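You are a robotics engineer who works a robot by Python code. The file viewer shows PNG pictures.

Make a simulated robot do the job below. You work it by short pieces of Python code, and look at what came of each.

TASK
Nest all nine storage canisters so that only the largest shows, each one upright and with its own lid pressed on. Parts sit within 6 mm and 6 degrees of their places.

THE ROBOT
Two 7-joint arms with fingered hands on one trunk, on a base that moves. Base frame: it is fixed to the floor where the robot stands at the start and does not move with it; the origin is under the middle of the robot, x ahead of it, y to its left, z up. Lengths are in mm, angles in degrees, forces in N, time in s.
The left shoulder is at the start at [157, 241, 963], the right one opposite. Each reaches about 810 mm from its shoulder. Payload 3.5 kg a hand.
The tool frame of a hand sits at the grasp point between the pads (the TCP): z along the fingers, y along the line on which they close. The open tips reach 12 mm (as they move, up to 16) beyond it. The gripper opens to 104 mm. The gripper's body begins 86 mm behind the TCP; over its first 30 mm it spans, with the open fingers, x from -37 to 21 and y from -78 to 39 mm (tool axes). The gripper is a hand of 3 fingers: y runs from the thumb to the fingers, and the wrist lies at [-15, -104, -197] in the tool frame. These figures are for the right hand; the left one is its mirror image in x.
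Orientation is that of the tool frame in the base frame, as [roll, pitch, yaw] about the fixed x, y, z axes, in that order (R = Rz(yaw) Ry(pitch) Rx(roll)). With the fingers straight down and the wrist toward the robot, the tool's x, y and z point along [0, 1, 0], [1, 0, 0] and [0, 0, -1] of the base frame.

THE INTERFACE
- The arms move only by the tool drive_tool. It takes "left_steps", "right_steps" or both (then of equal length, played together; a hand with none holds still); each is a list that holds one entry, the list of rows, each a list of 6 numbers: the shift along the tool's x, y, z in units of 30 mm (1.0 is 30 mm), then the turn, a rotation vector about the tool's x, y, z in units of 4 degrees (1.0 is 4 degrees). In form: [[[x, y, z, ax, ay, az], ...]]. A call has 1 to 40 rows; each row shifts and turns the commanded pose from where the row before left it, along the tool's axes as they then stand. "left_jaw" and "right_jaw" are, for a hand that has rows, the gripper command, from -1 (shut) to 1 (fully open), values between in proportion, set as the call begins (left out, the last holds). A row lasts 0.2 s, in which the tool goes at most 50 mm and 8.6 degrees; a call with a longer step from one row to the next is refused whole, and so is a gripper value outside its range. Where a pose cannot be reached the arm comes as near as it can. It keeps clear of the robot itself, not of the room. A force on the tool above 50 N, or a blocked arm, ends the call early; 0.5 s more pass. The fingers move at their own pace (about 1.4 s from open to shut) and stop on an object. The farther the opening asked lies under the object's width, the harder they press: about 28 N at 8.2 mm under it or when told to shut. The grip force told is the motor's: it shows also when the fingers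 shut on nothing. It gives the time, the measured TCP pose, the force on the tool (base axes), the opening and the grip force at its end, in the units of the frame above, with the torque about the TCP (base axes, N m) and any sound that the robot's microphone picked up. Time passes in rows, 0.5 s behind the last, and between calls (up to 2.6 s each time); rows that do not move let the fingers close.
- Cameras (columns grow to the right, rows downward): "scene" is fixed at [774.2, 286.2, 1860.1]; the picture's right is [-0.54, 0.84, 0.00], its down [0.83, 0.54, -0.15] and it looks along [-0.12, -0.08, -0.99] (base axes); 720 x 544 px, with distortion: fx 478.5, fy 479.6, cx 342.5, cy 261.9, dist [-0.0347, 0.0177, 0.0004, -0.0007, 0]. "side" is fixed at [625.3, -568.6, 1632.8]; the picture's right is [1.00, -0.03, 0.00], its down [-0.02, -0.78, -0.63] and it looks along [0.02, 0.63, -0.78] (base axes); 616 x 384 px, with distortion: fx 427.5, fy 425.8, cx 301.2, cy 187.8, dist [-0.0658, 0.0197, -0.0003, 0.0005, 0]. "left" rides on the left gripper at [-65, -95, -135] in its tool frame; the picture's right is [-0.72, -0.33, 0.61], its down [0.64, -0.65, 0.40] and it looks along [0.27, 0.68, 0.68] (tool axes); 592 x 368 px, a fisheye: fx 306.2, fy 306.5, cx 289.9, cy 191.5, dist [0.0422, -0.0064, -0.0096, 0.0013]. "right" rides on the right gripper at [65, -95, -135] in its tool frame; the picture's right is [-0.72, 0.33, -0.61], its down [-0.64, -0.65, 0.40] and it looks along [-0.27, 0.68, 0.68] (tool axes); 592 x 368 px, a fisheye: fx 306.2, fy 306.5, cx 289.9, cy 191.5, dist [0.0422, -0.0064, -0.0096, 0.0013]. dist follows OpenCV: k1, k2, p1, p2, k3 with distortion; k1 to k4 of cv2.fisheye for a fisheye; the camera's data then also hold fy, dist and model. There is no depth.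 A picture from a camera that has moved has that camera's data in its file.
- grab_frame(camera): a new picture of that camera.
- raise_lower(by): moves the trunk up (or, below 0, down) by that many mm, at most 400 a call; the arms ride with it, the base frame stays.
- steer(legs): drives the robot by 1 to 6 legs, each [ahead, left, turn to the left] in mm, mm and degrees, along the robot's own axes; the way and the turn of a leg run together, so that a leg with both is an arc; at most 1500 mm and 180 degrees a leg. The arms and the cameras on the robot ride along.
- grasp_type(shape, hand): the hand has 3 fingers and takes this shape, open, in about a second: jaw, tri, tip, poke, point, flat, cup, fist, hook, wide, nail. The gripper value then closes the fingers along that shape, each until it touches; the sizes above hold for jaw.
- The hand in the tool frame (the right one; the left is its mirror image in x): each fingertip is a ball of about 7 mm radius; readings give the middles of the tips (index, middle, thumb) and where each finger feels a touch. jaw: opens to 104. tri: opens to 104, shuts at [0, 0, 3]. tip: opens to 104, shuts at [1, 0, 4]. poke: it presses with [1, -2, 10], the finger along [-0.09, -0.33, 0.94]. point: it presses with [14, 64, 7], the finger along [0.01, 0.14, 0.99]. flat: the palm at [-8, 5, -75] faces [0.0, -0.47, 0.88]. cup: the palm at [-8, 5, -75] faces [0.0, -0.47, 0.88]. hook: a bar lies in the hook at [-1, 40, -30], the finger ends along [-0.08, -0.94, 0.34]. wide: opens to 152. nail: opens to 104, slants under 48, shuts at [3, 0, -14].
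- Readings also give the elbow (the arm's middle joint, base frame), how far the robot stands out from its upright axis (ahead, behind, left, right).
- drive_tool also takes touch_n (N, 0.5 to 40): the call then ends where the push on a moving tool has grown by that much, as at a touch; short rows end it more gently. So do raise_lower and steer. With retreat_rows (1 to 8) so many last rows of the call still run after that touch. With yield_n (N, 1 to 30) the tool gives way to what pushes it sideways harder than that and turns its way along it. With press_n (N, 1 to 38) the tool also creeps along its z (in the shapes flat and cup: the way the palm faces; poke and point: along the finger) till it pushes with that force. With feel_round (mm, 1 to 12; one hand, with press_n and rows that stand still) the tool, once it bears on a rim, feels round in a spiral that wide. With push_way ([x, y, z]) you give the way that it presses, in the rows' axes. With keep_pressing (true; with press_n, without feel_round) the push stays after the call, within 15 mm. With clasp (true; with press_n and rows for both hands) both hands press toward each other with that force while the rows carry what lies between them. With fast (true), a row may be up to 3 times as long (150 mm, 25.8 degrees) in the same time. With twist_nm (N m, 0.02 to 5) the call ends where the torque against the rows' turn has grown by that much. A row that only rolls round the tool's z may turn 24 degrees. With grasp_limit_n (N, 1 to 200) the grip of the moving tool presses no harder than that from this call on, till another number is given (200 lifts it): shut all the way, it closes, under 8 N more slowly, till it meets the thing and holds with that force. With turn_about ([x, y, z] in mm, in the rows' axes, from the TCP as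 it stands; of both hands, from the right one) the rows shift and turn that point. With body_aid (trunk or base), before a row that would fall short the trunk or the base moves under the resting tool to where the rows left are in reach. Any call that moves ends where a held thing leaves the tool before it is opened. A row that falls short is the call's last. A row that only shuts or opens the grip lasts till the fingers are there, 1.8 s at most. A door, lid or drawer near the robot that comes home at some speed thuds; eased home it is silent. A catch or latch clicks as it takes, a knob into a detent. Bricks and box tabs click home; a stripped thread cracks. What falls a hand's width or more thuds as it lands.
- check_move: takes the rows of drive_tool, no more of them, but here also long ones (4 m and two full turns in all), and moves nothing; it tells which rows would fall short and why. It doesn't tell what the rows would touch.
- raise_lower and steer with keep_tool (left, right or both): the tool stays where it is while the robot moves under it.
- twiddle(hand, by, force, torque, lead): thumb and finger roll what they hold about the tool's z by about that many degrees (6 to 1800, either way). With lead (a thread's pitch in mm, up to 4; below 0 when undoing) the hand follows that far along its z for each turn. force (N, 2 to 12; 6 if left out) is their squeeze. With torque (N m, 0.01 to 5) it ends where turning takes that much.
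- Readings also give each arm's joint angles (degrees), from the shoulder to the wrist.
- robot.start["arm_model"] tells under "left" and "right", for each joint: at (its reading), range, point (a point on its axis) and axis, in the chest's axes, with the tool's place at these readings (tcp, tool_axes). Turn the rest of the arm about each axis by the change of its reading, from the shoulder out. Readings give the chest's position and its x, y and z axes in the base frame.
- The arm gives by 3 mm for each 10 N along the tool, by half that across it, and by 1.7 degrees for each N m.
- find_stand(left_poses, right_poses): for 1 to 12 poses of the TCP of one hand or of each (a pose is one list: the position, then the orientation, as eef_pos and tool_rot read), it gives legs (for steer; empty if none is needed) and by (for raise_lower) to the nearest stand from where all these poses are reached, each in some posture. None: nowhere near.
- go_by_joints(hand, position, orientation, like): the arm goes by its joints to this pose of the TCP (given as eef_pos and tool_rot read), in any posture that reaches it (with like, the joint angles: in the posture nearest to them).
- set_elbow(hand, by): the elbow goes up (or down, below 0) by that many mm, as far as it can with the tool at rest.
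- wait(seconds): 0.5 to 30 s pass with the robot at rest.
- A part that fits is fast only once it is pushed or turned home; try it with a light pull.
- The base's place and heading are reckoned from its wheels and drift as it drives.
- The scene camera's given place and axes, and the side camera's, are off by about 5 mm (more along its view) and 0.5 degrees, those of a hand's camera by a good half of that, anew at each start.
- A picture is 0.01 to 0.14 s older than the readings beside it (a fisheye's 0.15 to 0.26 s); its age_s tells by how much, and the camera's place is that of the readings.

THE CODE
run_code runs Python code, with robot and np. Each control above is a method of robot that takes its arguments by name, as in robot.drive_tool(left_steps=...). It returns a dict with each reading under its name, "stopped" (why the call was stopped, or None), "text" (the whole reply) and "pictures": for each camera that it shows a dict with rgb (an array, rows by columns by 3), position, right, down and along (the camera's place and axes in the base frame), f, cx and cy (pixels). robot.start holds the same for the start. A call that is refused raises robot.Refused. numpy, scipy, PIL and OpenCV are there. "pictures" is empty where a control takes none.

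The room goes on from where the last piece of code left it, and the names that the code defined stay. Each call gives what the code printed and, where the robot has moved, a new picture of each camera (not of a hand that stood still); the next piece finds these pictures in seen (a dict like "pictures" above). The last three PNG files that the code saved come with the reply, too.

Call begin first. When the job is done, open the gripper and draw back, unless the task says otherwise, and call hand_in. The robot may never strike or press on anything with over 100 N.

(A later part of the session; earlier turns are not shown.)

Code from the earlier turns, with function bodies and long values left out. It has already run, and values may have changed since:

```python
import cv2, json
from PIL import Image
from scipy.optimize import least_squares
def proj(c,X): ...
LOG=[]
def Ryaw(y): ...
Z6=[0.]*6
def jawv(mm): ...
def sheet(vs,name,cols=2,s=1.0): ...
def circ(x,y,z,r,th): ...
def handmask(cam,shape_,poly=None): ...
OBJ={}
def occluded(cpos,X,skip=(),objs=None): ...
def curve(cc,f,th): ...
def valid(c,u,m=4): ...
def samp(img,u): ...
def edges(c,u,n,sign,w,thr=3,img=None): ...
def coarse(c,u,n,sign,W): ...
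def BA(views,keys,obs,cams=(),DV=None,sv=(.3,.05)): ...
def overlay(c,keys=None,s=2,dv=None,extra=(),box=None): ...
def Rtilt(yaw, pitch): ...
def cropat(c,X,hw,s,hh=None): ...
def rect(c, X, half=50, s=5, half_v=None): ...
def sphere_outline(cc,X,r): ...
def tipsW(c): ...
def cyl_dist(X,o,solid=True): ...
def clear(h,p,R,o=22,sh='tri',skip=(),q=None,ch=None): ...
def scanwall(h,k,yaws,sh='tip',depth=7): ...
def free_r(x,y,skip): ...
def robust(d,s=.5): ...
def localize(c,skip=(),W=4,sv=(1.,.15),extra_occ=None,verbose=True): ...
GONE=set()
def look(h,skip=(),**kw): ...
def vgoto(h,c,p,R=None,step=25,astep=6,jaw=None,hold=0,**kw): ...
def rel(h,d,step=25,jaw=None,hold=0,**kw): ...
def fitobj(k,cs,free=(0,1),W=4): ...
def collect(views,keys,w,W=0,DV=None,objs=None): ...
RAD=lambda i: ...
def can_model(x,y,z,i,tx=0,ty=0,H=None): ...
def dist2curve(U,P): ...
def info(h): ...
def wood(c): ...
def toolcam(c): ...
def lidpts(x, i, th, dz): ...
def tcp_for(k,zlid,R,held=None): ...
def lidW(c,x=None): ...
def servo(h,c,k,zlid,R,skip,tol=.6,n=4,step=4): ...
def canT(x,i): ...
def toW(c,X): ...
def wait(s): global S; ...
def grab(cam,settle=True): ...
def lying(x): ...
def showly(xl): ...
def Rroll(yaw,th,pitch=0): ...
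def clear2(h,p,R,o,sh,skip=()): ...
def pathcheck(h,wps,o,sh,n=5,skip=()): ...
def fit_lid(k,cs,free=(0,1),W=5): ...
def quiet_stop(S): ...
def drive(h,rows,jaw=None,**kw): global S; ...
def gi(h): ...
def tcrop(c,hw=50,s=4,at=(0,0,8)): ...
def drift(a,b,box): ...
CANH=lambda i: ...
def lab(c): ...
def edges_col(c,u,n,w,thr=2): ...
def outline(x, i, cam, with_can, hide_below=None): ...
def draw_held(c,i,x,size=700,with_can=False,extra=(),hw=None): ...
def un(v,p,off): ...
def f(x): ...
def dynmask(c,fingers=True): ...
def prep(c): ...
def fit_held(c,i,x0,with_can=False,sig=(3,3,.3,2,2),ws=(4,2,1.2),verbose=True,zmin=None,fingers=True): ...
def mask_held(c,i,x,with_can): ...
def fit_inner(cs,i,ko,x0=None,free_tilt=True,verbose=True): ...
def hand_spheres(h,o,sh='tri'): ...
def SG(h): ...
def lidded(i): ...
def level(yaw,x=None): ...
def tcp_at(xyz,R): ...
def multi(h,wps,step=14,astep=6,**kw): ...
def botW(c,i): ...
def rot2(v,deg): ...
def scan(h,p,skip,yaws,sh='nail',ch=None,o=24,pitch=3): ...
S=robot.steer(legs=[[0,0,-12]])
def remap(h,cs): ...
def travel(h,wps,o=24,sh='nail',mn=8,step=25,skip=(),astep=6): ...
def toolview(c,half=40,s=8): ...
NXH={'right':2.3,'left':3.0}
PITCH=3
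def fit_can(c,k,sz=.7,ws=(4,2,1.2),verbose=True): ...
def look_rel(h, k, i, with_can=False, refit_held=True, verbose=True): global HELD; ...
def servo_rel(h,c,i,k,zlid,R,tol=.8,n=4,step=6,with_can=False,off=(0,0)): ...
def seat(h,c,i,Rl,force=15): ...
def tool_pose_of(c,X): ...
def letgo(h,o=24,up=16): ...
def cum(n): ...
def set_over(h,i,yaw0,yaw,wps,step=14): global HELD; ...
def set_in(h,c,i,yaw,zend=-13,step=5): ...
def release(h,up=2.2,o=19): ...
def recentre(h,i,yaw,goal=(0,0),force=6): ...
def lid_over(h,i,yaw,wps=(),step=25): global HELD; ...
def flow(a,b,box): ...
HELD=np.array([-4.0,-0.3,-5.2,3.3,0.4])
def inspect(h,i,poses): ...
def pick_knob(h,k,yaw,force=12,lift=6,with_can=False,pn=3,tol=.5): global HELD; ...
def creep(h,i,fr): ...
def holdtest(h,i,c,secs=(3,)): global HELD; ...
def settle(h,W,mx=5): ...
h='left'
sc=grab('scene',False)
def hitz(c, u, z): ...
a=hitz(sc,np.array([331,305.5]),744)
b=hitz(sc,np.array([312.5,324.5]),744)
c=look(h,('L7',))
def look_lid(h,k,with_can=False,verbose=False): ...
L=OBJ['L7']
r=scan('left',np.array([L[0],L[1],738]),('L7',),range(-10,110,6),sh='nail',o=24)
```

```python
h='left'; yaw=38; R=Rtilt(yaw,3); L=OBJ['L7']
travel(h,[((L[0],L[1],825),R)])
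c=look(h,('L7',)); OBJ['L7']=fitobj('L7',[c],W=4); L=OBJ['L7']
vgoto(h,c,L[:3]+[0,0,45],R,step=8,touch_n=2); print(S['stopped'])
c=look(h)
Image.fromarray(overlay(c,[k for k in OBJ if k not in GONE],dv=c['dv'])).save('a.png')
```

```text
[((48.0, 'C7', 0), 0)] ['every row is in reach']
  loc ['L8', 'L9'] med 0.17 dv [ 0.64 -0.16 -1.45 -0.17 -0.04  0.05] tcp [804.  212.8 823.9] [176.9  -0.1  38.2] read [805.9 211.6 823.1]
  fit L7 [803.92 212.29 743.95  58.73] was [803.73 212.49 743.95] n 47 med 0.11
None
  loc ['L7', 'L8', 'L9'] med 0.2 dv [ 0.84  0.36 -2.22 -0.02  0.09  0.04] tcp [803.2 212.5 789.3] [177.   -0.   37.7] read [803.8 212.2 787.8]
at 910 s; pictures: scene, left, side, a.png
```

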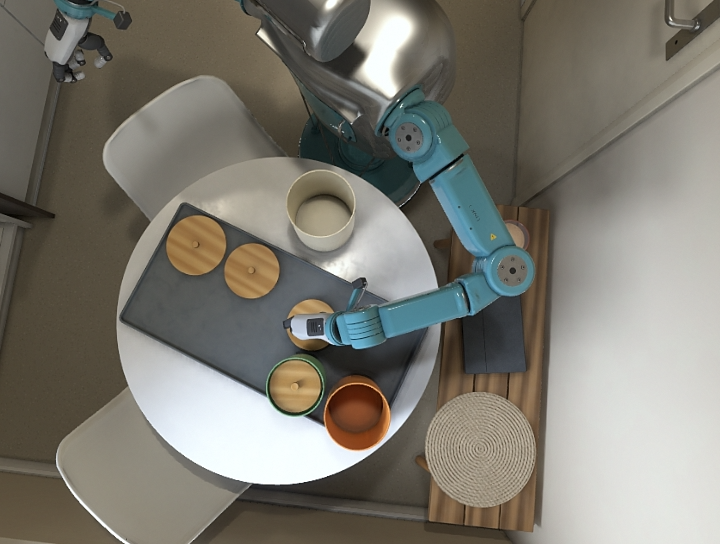

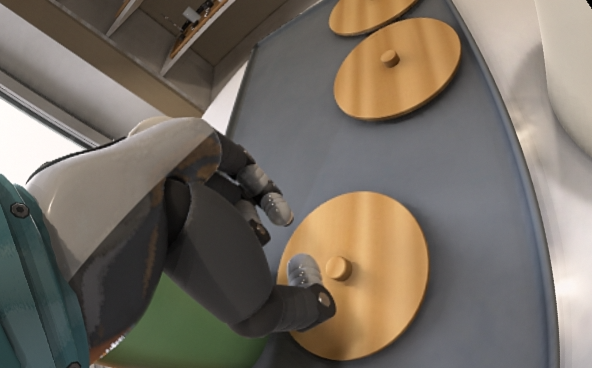

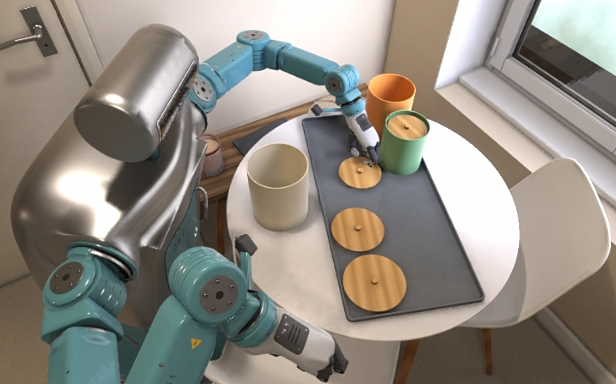

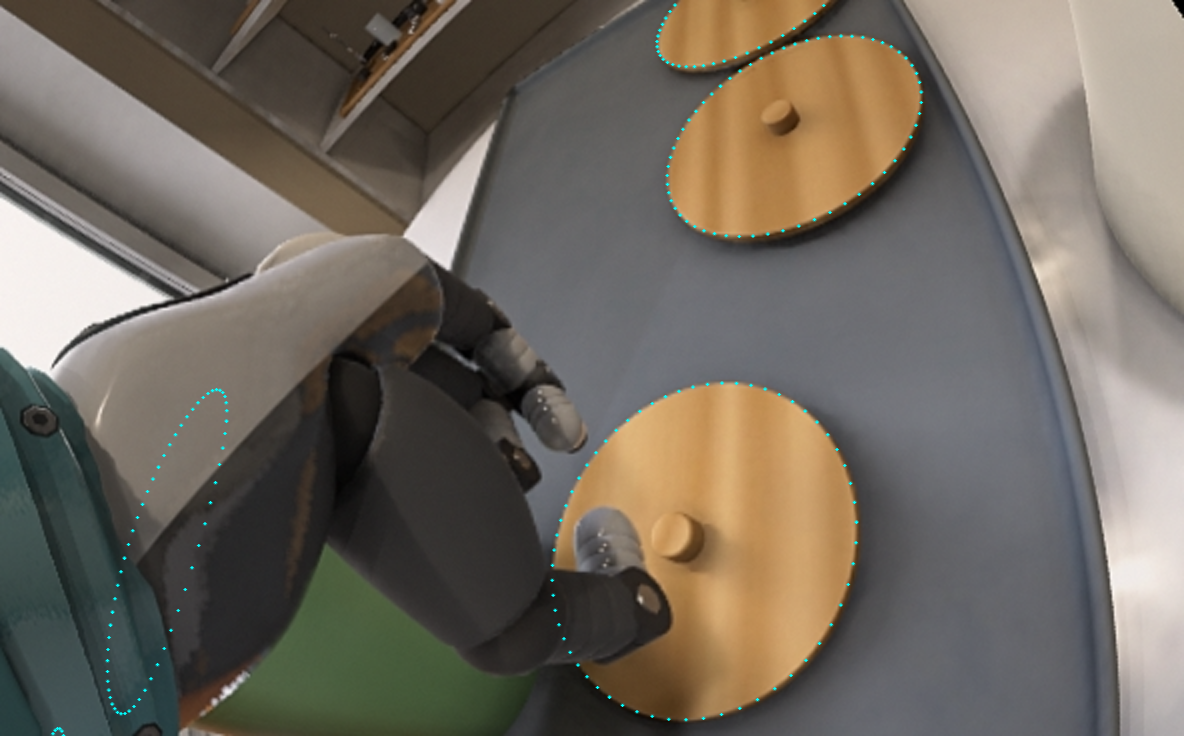

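```python
c=pick_knob(h,'L7',yaw,tol=.8)
Image.fromarray(draw_held(c,7,HELD,700,False)).save('a.png')
```

```text
shift [-1.04  0.44 -0.01]
  pre [-0.32  0.72 -3.24] shift [-0.81  0.49  0.01]
   !! stopped in row 6 (left hand): the force on the tool changed by as much as was asked []
  touch: lid in tool [-2.18 -1.63 -5.07  3.06 -0.07] [None, None, [-1.2, -20.7, -7.1]]
   t 920.1 z 737.6 open 10.0 grip 11.8 tips [[-3.2, 12.1, -12.5], [9.2, -3.9, -56.4], [-3.4, -14.3, -15.2]] touch [[-2.7, 6.8, -9.3], None, [-2.4, -9.0, -9.8]] F [-0.34, 0.57, 3.13]
  shut: lid in tool [-2.8  -0.19 -6.01  3.18 -0.1 ]
   t 922.3 z 744.4 open 9.2 grip 12.1 tips [[-3.5, 11.1, -13.0], [9.4, -1.9, -58.3], [-3.4, -14.3, -15.2]] touch [[-3.2, 6.6, -10.5], None, [-1.9, -8.8, -11.2]] F [0.18, 0.19, -0.2]
  held [-3.1  -0.34 -5.78  3.25  0.65] bottom  n 73 of 81 med 0.23
at 922 s; pictures: scene, left, side, a.png
```

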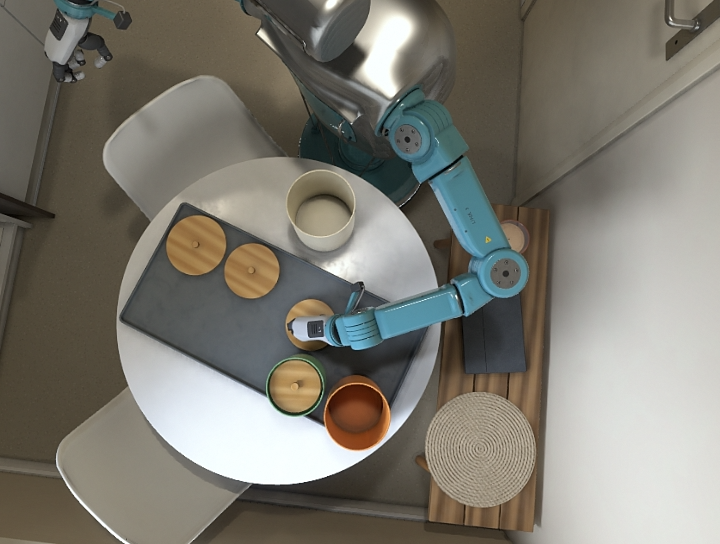

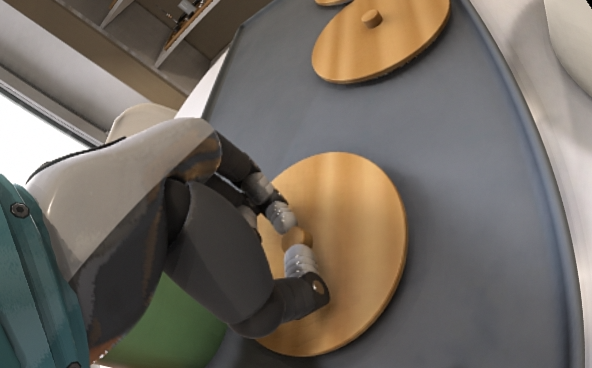

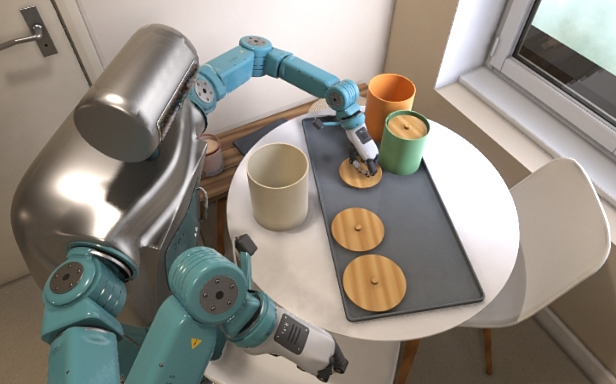

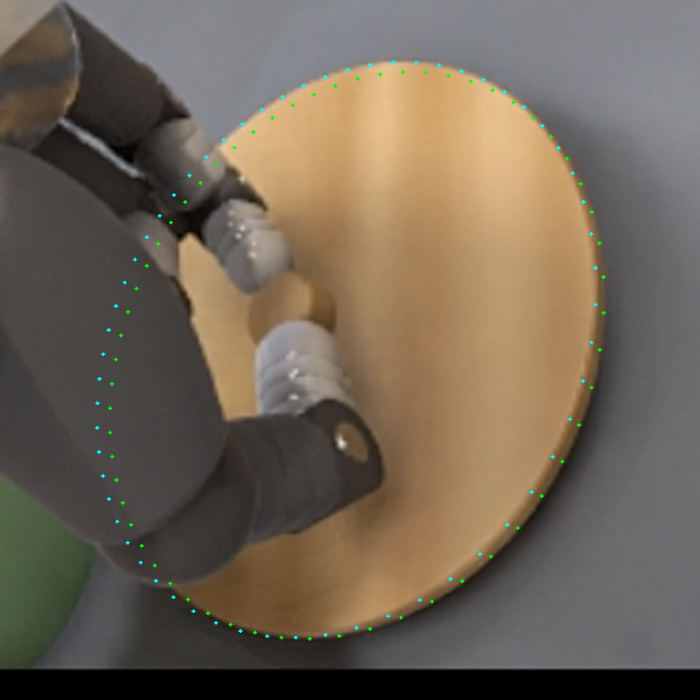

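```python
L=OBJ['L7']
c,Rl=lid_over('left',7,82,[((L[0]-12,L[1]-5,775),38),((L[0]-12,L[1]-5,925),45),((880,240,925),72)])
```

```text
[((58.8, 'C8', 0), 0), ((84.6, 'C8', 0), 0), ((89.9, 'C8', 0), 0), ((56.0, 'C8', 0), 0)] ['every row is in reach']
   t 926.0 z 889.7 open 9.2 grip 12.1 tips [[-4.0, 11.5, -12.9], [9.4, -1.9, -58.3], [-3.4, -14.3, -15.2]] touch [[-3.5, 7.1, -10.8], None, [-2.2, -8.8, -10.5]] F [0.2, 0.9, 0.3]
  held [-3.23 -0.29 -5.67  3.7   0.3 ] bottom  n 73 of 81 med 0.16
  can C7 moved [-0.12 -0.33  0.02] n 201 0 med 0.1
  err [ 0.24  0.8  -0.5 ] rot [176.3   0.6  82.1]
  err [ 0.22  0.79 -0.4 ] rot [176.3   0.6  82.1]
  err [-0.04  0.06  1.6 ] rot [176.3   0.1  82.1]
   t 930.0 z 878.8 open 9.2 grip 11.6 tips [[-4.0, 11.5, -12.9], [9.4, -1.9, -58.3], [-3.4, -14.3, -15.2]] touch [[-3.5, 6.8, -10.6], None, [-1.5, -8.0, -10.8]] F [-0.14, 0.42, -0.37]
at 930 s; pictures: scene, left, side, b.png
```

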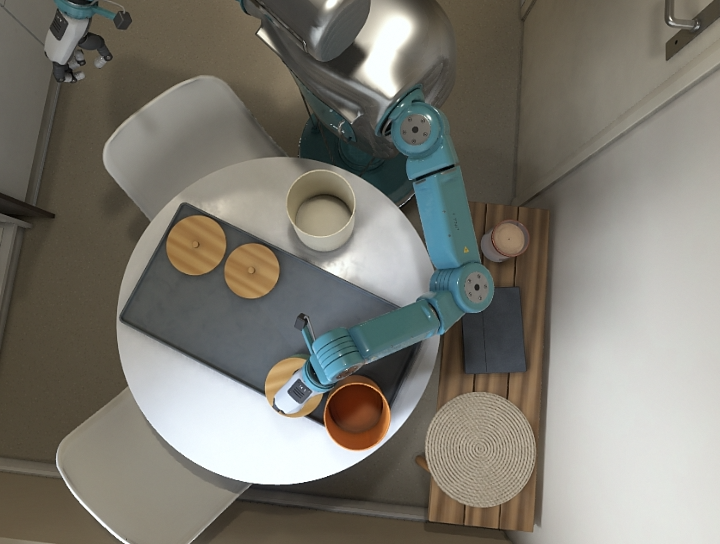

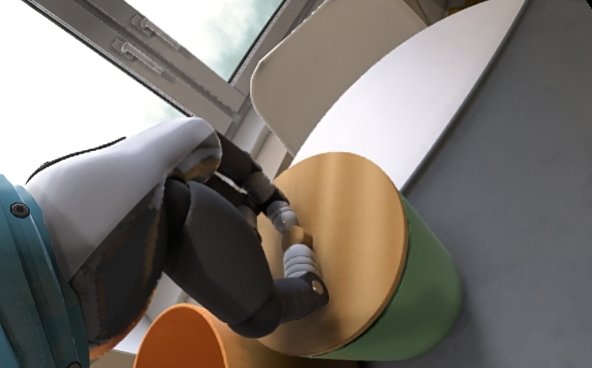

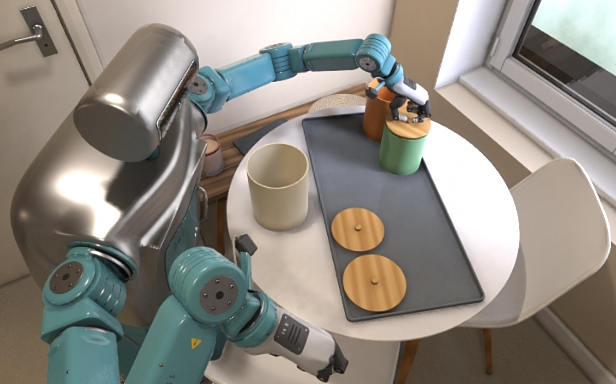

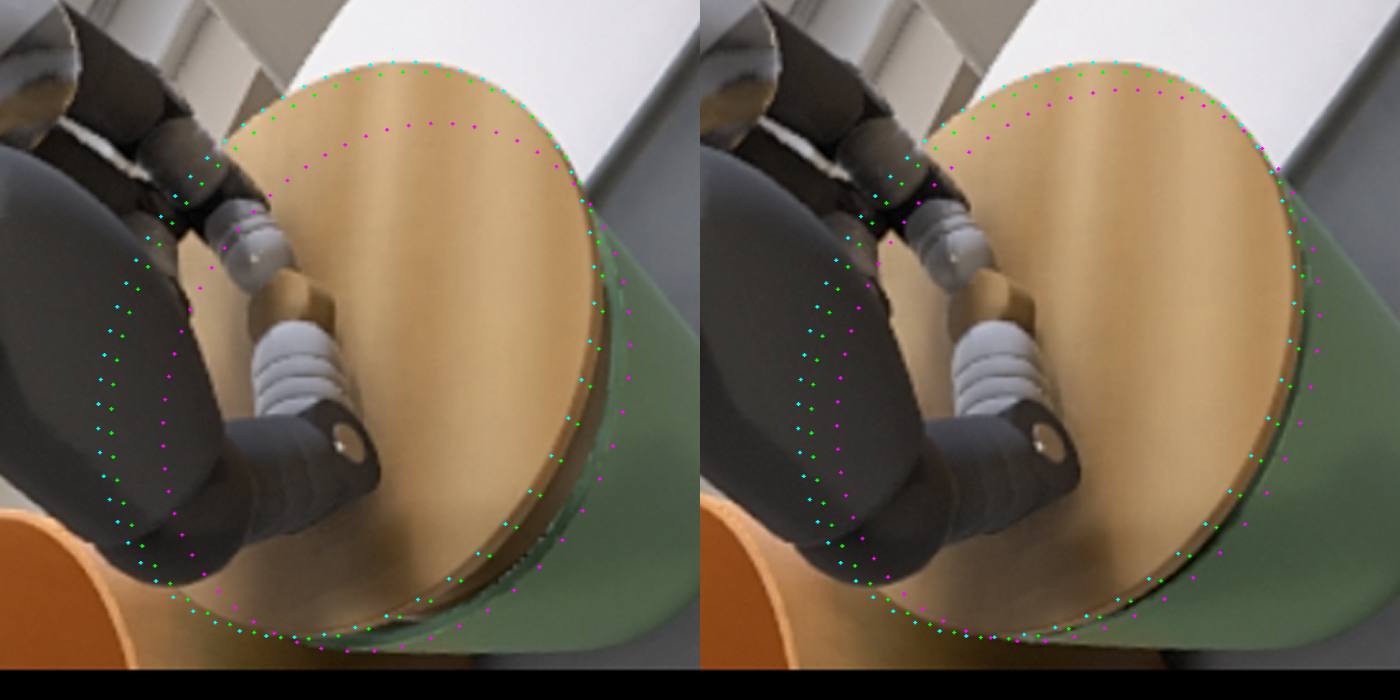

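```python
c,snap=seat('left',c,7,Rl); print(snap); print(S['text'][:400])
```

```text
!! stopped in row 9 (left hand): the force on the tool changed by as much as was asked []
  can C7 moved [-0.07 -1.82 -0.01] n 187 0 med 0.15
  touch: lid-rim [0.35 0.28 6.89]
   t 932.9 z 873.6 open 9.3 grip 11.6 tips [[-4.0, 11.5, -12.9], [9.4, -1.9, -58.3], [-3.4, -14.3, -15.2]] touch [[-2.6, 6.2, -10.0], None, [-1.9, -8.9, -9.6]] F [0.09, 0.18, 0.12]
False
t: 932.9
left_eef_pos: [924.6, 264.6, 873.6]
left_tool_rot: [176.3, 0.1, 82.1]
left_contact_force: [-0.2, -0.2, 0.2]
left_mean force: [0.09, 0.18, 0.12]
left_ft_torque: [0.0, 0.01, -0.01]
left_opening: 9.3
left_gripper_force: 11.6
left_shape: nail
left_fingertips: [[-4.0, 11.5, -12.9], [9.4, -1.9, -58.3], [-3.4, -14.3, -15.2]]
left_touch: [[-2.6, 6.2, -10.0], -, [-1.9, -8.9, -9.6]]
left_joint angl
at 933 s; pictures: scene, left, side, a.png
```

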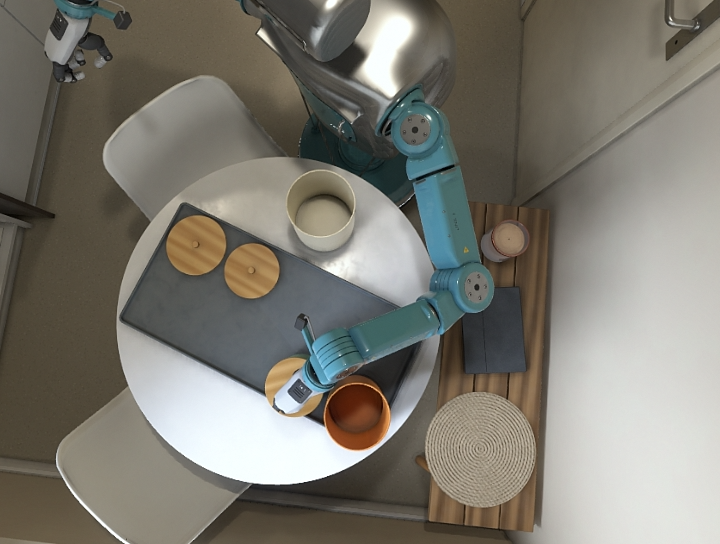

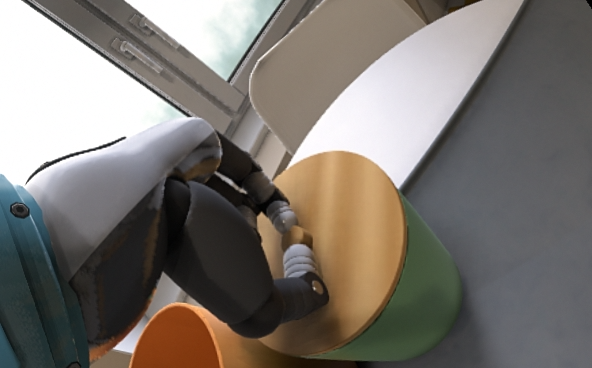

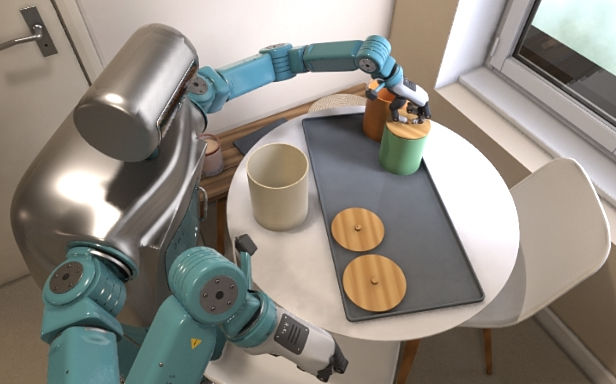

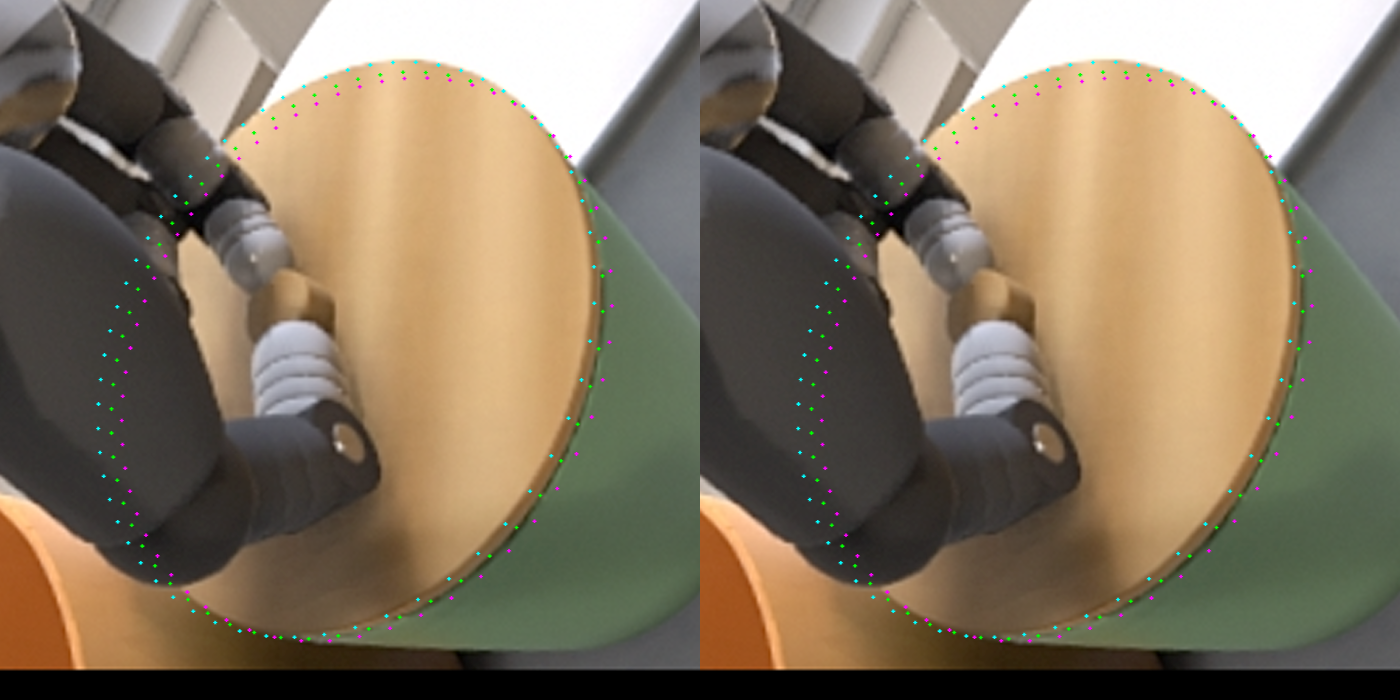

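```python
def press(h,i,force=15):
    k='C%d'%i; o=OBJ[k]; a=grab(h,False)
    drive(h,[Z6]*10,press_n=force); snap='snap' in S['text']; gi(h); c=look_rel(h,k,i,refit_held=False); print('  pressed: lid-rim',(lidW(c)-o[:3]).round(2),'snap',snap)
    sheet([cv2.resize(v['rgb'][110:368,220:478],(700,700),interpolation=cv2.INTER_CUBIC) for v in (a,c)] if h=='left' else [cv2.resize(v['rgb'][110:368,110:368],(700,700),interpolation=cv2.INTER_CUBIC) for v in (a,c)],'a.png'); return c,snap
c,snap=press('left',7)
```

```text
!!  ['heard: snap']
   t 935.1 z 871.1 open 10.6 grip 11.4 tips [[-4.6, 11.3, -13.1], [9.4, -1.9, -58.3], [-2.0, -14.3, -16.2]] touch [[-3.1, 6.0, -9.8], None, [-1.3, -11.5, -9.5]] F [-2.86, 1.54, 11.64]
  can C7 moved [ 0.52 -1.17 -0.03] n 180 0 med 0.12
  pressed: lid-rim [-0.24  0.48  3.26] snap True
at 936 s; pictures: scene, left, side, a.png
```

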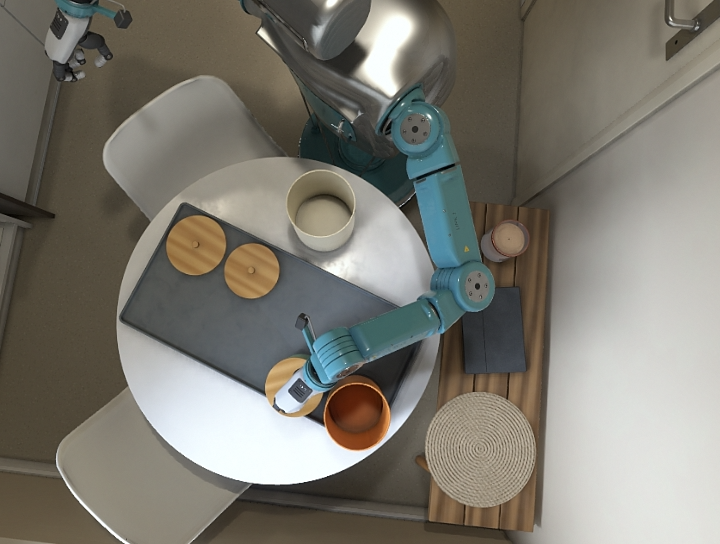

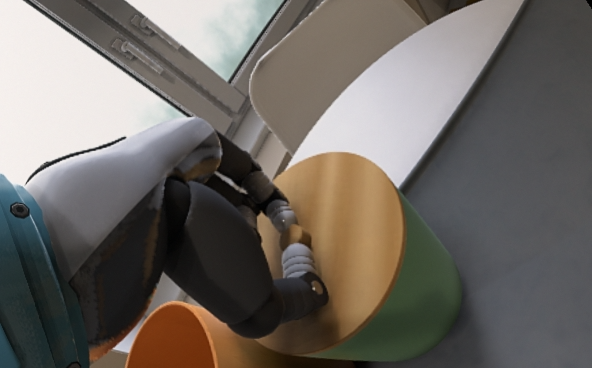

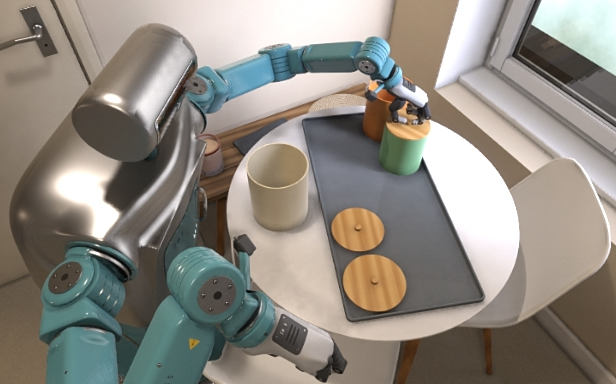

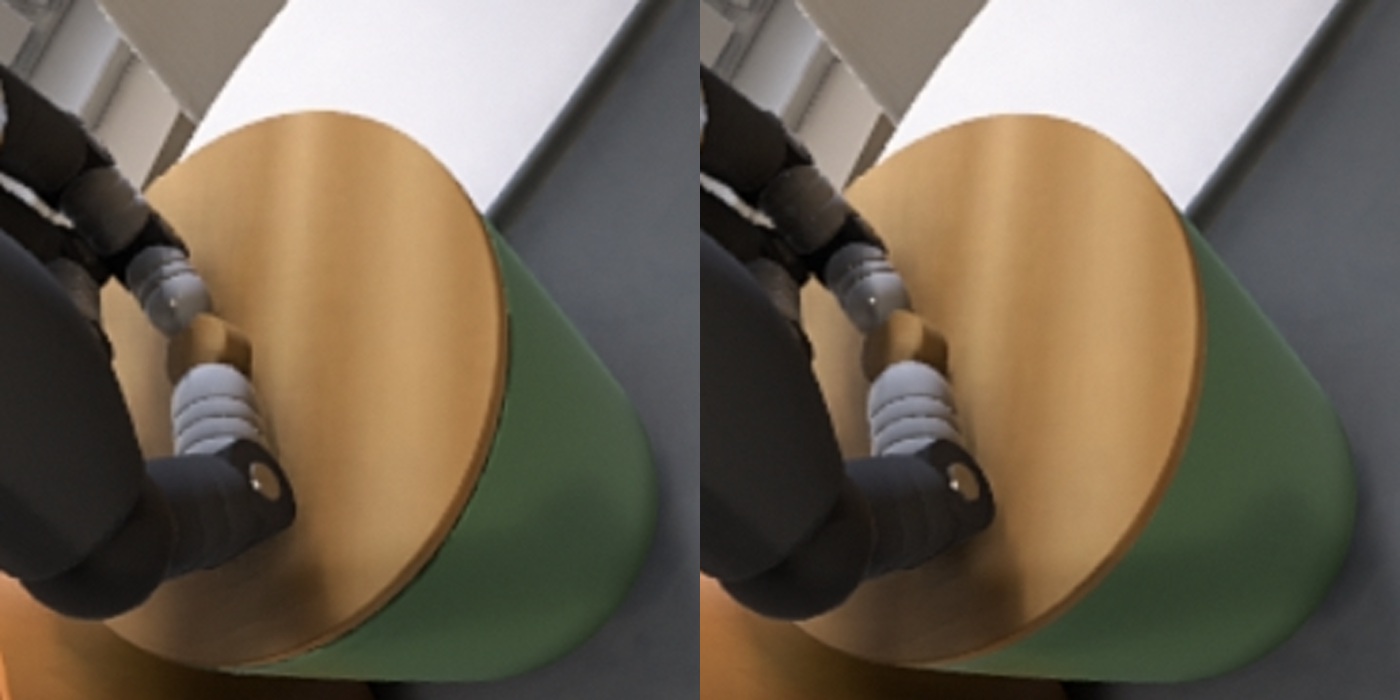

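```python
h='left'
letgo(h); lidded(7); NXH['left']=2.5
c=pick_knob(h,'L7',86,with_can=True,force=18,pn=4,lift=10,tol=.6)
fr=holdtest(h,7,c,(2,3))
```

```text
unloaded to [0.0, 1.9, 4.1]
  shift [-1.76  1.31 -0.11]
  pre [ 0.43 -0.44 -2.81] shift [-0.74  1.57 -0.03]
   !! stopped in row 6 (left hand): the force on the tool changed by as much as was asked []
  touch: lid in tool [-2.25 -1.1  -3.73  2.93 -0.08] [None, None, [0.0, -21.5, -7.0]]
Traceback (most recent call last):
  File "code119", line 3, in <module>
    c=pick_knob(h,'L7',86,with_can=True,force=18,pn=4,lift=10,tol=.6)
  File "code105", line 12, in pick_knob
    assert x0[2]<-3.8,'not down on the lid'
           ^^^^^^^^^^
AssertionError: not down on the lid
at 945 s; pictures: scene, left, side
```

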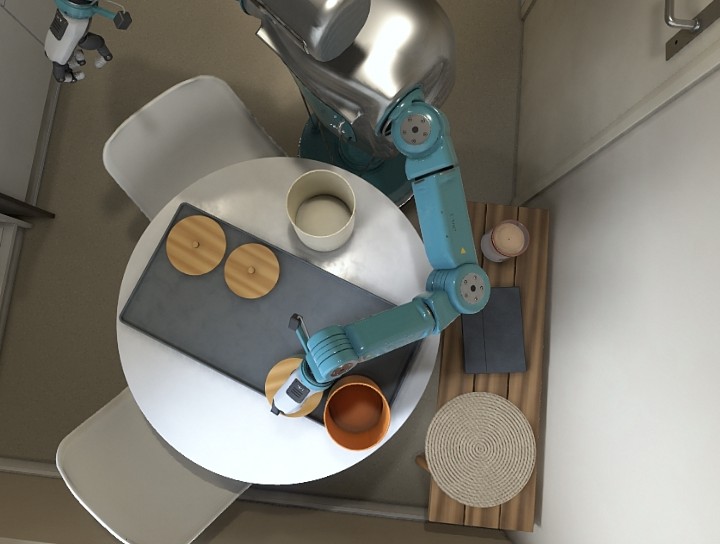

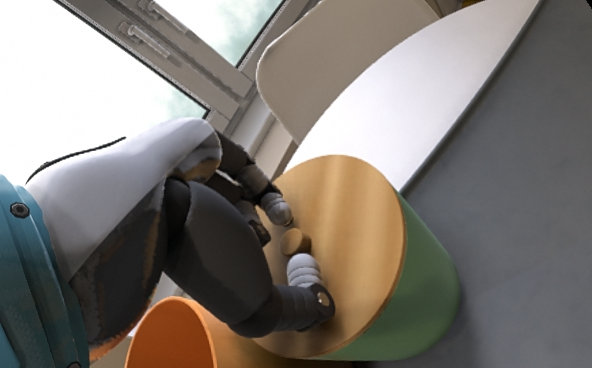

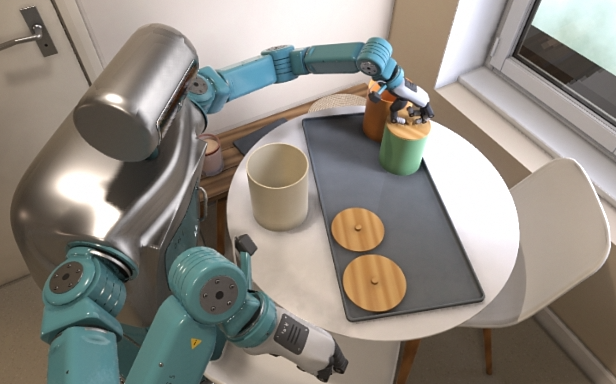

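```python
def shut_lift(h,k,force,pn,lift,with_can=True):
    global HELD
    i=int(k[1]); o=OBJ[k]
    drive(h,[Z6]*3,press_n=pn)
    drive(h,[Z6]*5,jaw=-1,grasp_limit_n=force,press_n=pn); gi(h); c=look_lid(h,k,with_can); x0=tool_pose_of(c,o[:3]); print('  shut: lid in tool',x0.round(2))
    GONE.add(k)
    rel(h,(0,0,lift),step=1.5); c=look(h,verbose=False); gi(h)
    HELD=fit_held(c,i,x0,with_can); return c
c=shut_lift(h,'L7',18,4,10)
fr=holdtest(h,7,c,(2,3))
```

```text
t 947.6 z 872.4 open 9.4 grip 18.5 tips [[-9.1, 10.1, -12.6], [8.4, -2.6, -57.8], [-3.8, -13.5, -14.5]] touch [[-6.1, 6.8, -8.4], None, [-3.2, -8.2, -11.1]] F [-1.44, 0.97, 4.48]
  shut: lid in tool [-3.48 -0.04 -5.44  3.12 -0.05]
   t 950.5 z 877.7 open 6.5 grip 18.2 tips [[-3.0, 9.8, -11.7], [8.2, -3.1, -58.4], [-6.6, -15.5, -13.6]] touch [[-2.6, 5.9, -9.4], None, [-3.9, -10.1, -7.0]] F [-0.41, -0.07, -6.78]
  held [-4.66 -1.2  -5.1   1.89 -1.09] bottom [ -7.3  -5.8 133.9] n 220 of 249 med 0.16
   t 952.7 z 877.5 open 5.5 grip 18.3 tips [[-3.0, 9.8, -11.7], [8.2, -3.1, -58.4], [-5.4, -14.2, -13.7]] touch [[-2.1, 4.8, -7.8], None, [-2.1, -10.0, -6.8]] F [0.06, -0.02, -6.62]
  held [-2.29 -1.3  -4.71  1.46 -0.72] bottom [ -4.   -4.8 134.3] n 215 of 251 med 0.17
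  flow lid [-3.09  3.66] knob [-2.52  3.36]
   t 955.8 z 877.4 open 6.1 grip 18.5 tips [[-3.9, 10.0, -11.0], [8.2, -3.1, -58.4], [-4.2, -15.3, -14.3]] touch [[-0.9, 6.6, -8.2], None, [-0.8, -10.0, -8.0]] F [0.17, 0.0, -6.77]
  held [-1.86 -1.29 -4.68  3.47 -1.12] bottom [ -4.6  -9.7 134.1] n 216 of 251 med 0.21
  flow lid [-0.05  0.93] knob [-1.58  2.35]
at 956 s; pictures: scene, left, side, a.png
```

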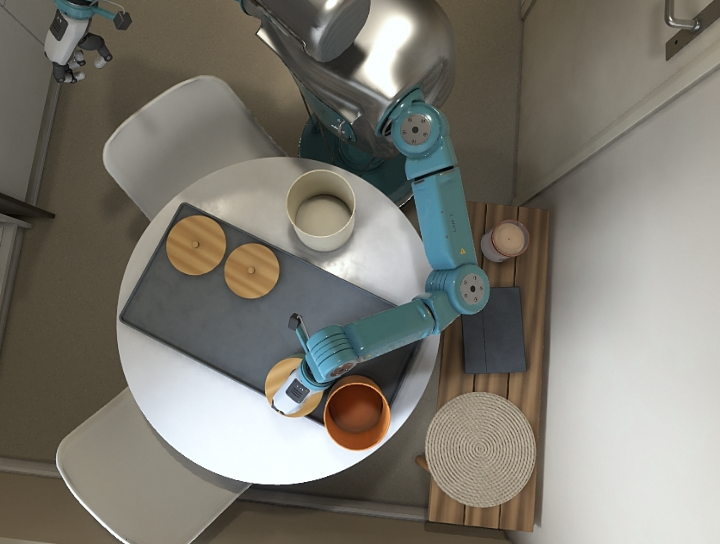

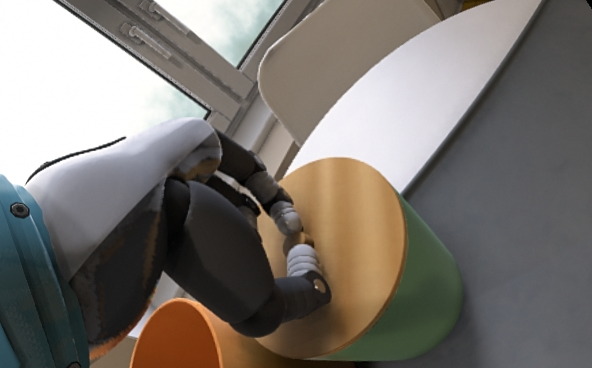

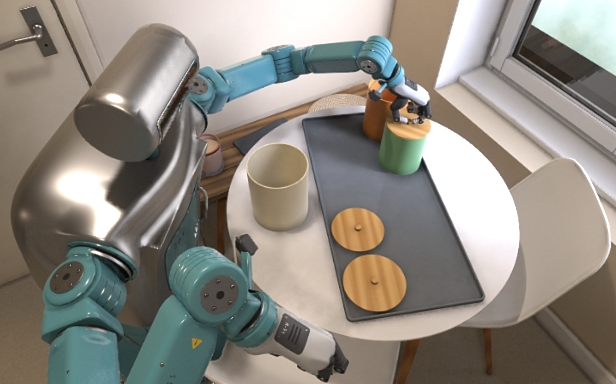

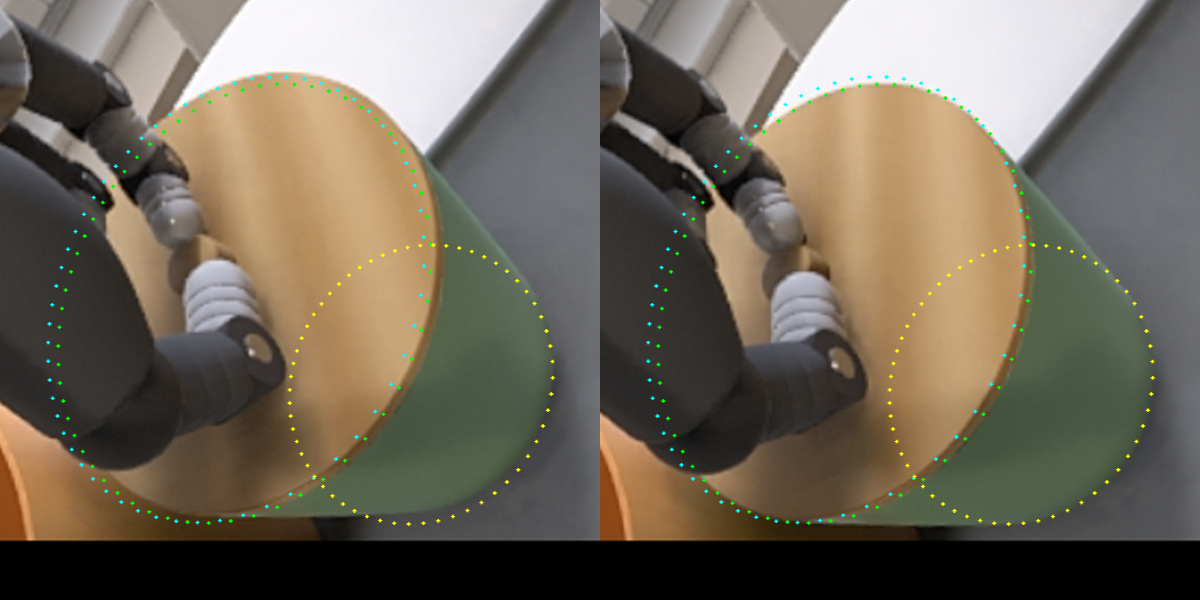

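```python
rel(h,(0,0,-12),step=1,touch_n=3); gi(h)
settle(h,6.7)
letgo(h); GONE.discard('L7')
c=look_lid(h,'L7',True,verbose=True); print(c['shift'])
```

```text
!! stopped in row 9 (left hand): the force on the tool changed by as much as was asked []
   t 958.1 z 874.7 open 7.5 grip 18.0 tips [[-5.2, 11.6, -12.4], [8.2, -3.1, -58.4], [-4.2, -15.3, -14.3]] touch [[-1.3, 6.6, -7.7], None, [-1.1, -10.1, -8.0]] F [-0.1, 0.1, -0.3]
  down 1.5 F [-0.6, -0.4, 1.7] z 874.7
  held [-1.88 -1.72 12.85  3.07 -0.12] bottom [ -2.2  -9.2 151.7] n 252 of 253 med 0.23
[-1.33500001  0.69383118 -0.03925936]
at 962 s; pictures: scene, left, side
```

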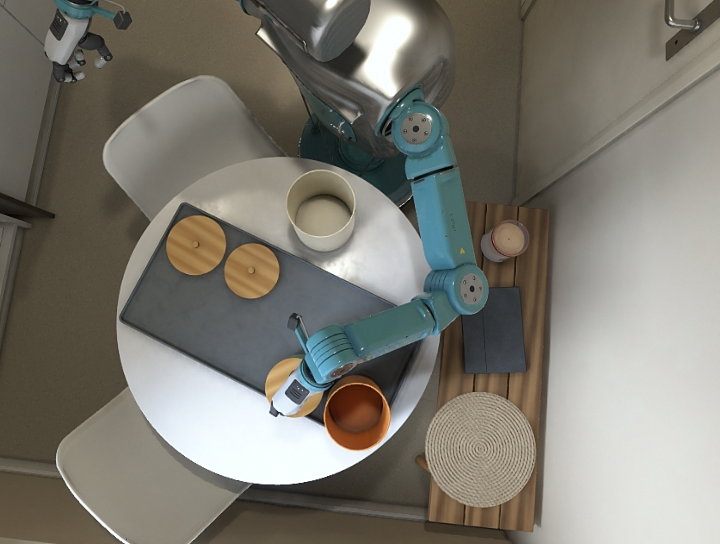

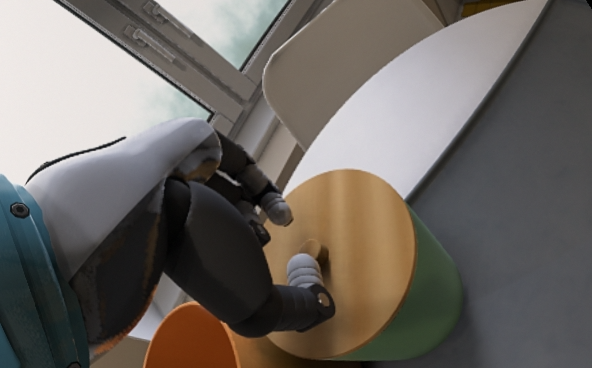

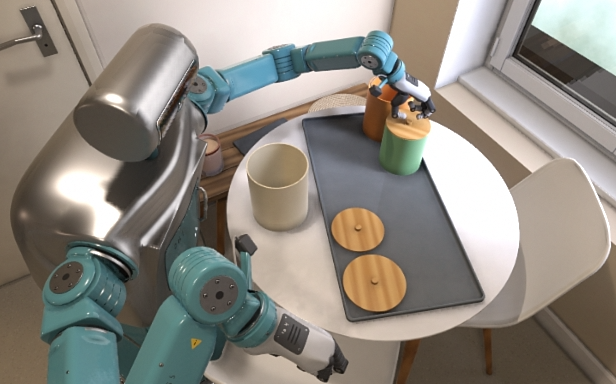

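```python
def align_knob(h,k,yaw,with_can=False,tol=.5):
    i=int(k[1]); nx=NXH[h]; R=Rtilt(yaw,PITCH); lk=lambda:look_lid(h,k,with_can)
    c=lk(); print('  shift',c['shift'].round(2))
    o=OBJ[k]; pg=o[:3]-R@[SG(h)*nx,-.8,-6.2]
    if c['vis'][0][2]>pg[2]+20 or np.linalg.norm((c['vis'][0]-pg)[:2])>3:
        vgoto(h,c,pg+[0,0,14],R,step=10,touch_n=2,jaw=jawv(24)); assert not S['stopped']; c=lk()
    for it in range(5):
        vgoto(h,c,pg+[0,0,3.5],R,step=4,touch_n=2); stp=S['stopped']; c=lk(); e=Ryaw(yaw).T@(c['vis'][0]-pg); print('  pre',e.round(2),'shift',c['shift'].round(2))
        if abs(e[0])<.6 and abs(e[1])<1.3: break
    vgoto(h,c,pg+[0,0,-3],R,step=.8,touch_n=1.5); c=lk(); x0=tool_pose_of(c,o[:3]); print('  touch: lid in tool',x0.round(2),S.get(h+'_touch'))
    assert x0[2]<-2.8,'not down on the lid'
    for it in range(3):
        if abs(x0[0]-SG(h)*nx)>tol:
            drive(h,[[float((x0[0]-SG(h)*nx)/30*.7),0,-.01,0,0,0]]); c=lk(); x0=tool_pose_of(c,o[:3]); print('  shifted: lid in tool',x0.round(2))
    return c
def pick_knob(h,k,yaw,force=12,lift=6,with_can=False,pn=3,tol=.5):
    align_knob(h,k,yaw,with_can,tol); return shut_lift(h,k,force,pn,lift,with_can)
NXH['left']=3.1
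c=pick_knob(h,'L7',86,with_can=True,force=16,pn=4,lift=10,tol=.5)
fr=holdtest(h,7,c,(2,3))
```

```text
shift [-1.42  0.62 -0.05]
  pre [ 0.24 -0.12 -3.01] shift [-1.82  1.49 -0.08]
   !! stopped in row 5 (left hand): the force on the tool changed by as much as was asked []
  touch: lid in tool [-2.98 -0.71 -4.67  3.05 -0.08] [None, None, [-0.6, -21.1, -6.9]]
   t 969.3 z 871.7 open 9.9 grip 15.9 tips [[-2.7, 11.5, -12.8], [7.3, -3.9, -56.5], [-2.6, -14.9, -15.3]] touch [[-2.2, 7.0, -9.7], None, [-1.6, -8.5, -9.6]] F [-1.91, 0.09, 3.81]
  shut: lid in tool [-3.33 -0.36 -4.18  3.12 -0.01]
   t 972.1 z 876.6 open 8.3 grip 15.7 tips [[-3.4, 11.3, -12.5], [7.7, -2.6, -57.5], [-2.6, -14.9, -15.3]] touch [[-2.2, 5.4, -11.0], None, [-2.0, -9.7, -11.4]] F [0.17, -0.3, -6.31]
  held [-2.94 -0.51 -3.97  3.12 -0.39] bottom [ -3.9  -8.1 134.9] n 245 of 250 med 0.16
   t 974.2 z 876.4 open 8.3 grip 15.8 tips [[-3.4, 11.3, -12.5], [7.7, -2.6, -57.5], [-2.6, -14.9, -15.3]] touch [[-2.4, 6.0, -11.4], None, [-2.2, -8.6, -12.1]] F [-0.22, -0.13, -6.85]
  held [-2.91 -0.5  -3.82  3.11 -0.29] bottom [ -3.6  -8.  135.1] n 245 of 250 med 0.18
  flow lid [-0.02  0.01] knob [ 0.05 -0.03]
   t 977.2 z 876.4 open 8.5 grip 15.7 tips [[-3.4, 11.3, -12.5], [7.7, -2.6, -57.5], [-2.0, -13.1, -14.6]] touch [[-1.8, 5.5, -9.9], None, [-2.1, -8.9, -10.8]] F [0.11, 0.08, -6.54]
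  held [-2.44 -0.46 -3.72  3.28  0.18] bottom [ -2.   -8.4 135.2] n 244 of 251 med 0.15
  flow lid [-0.41  0.96] knob [-0.7   1.01]
at 977 s; pictures: scene, left, side, a.png
```

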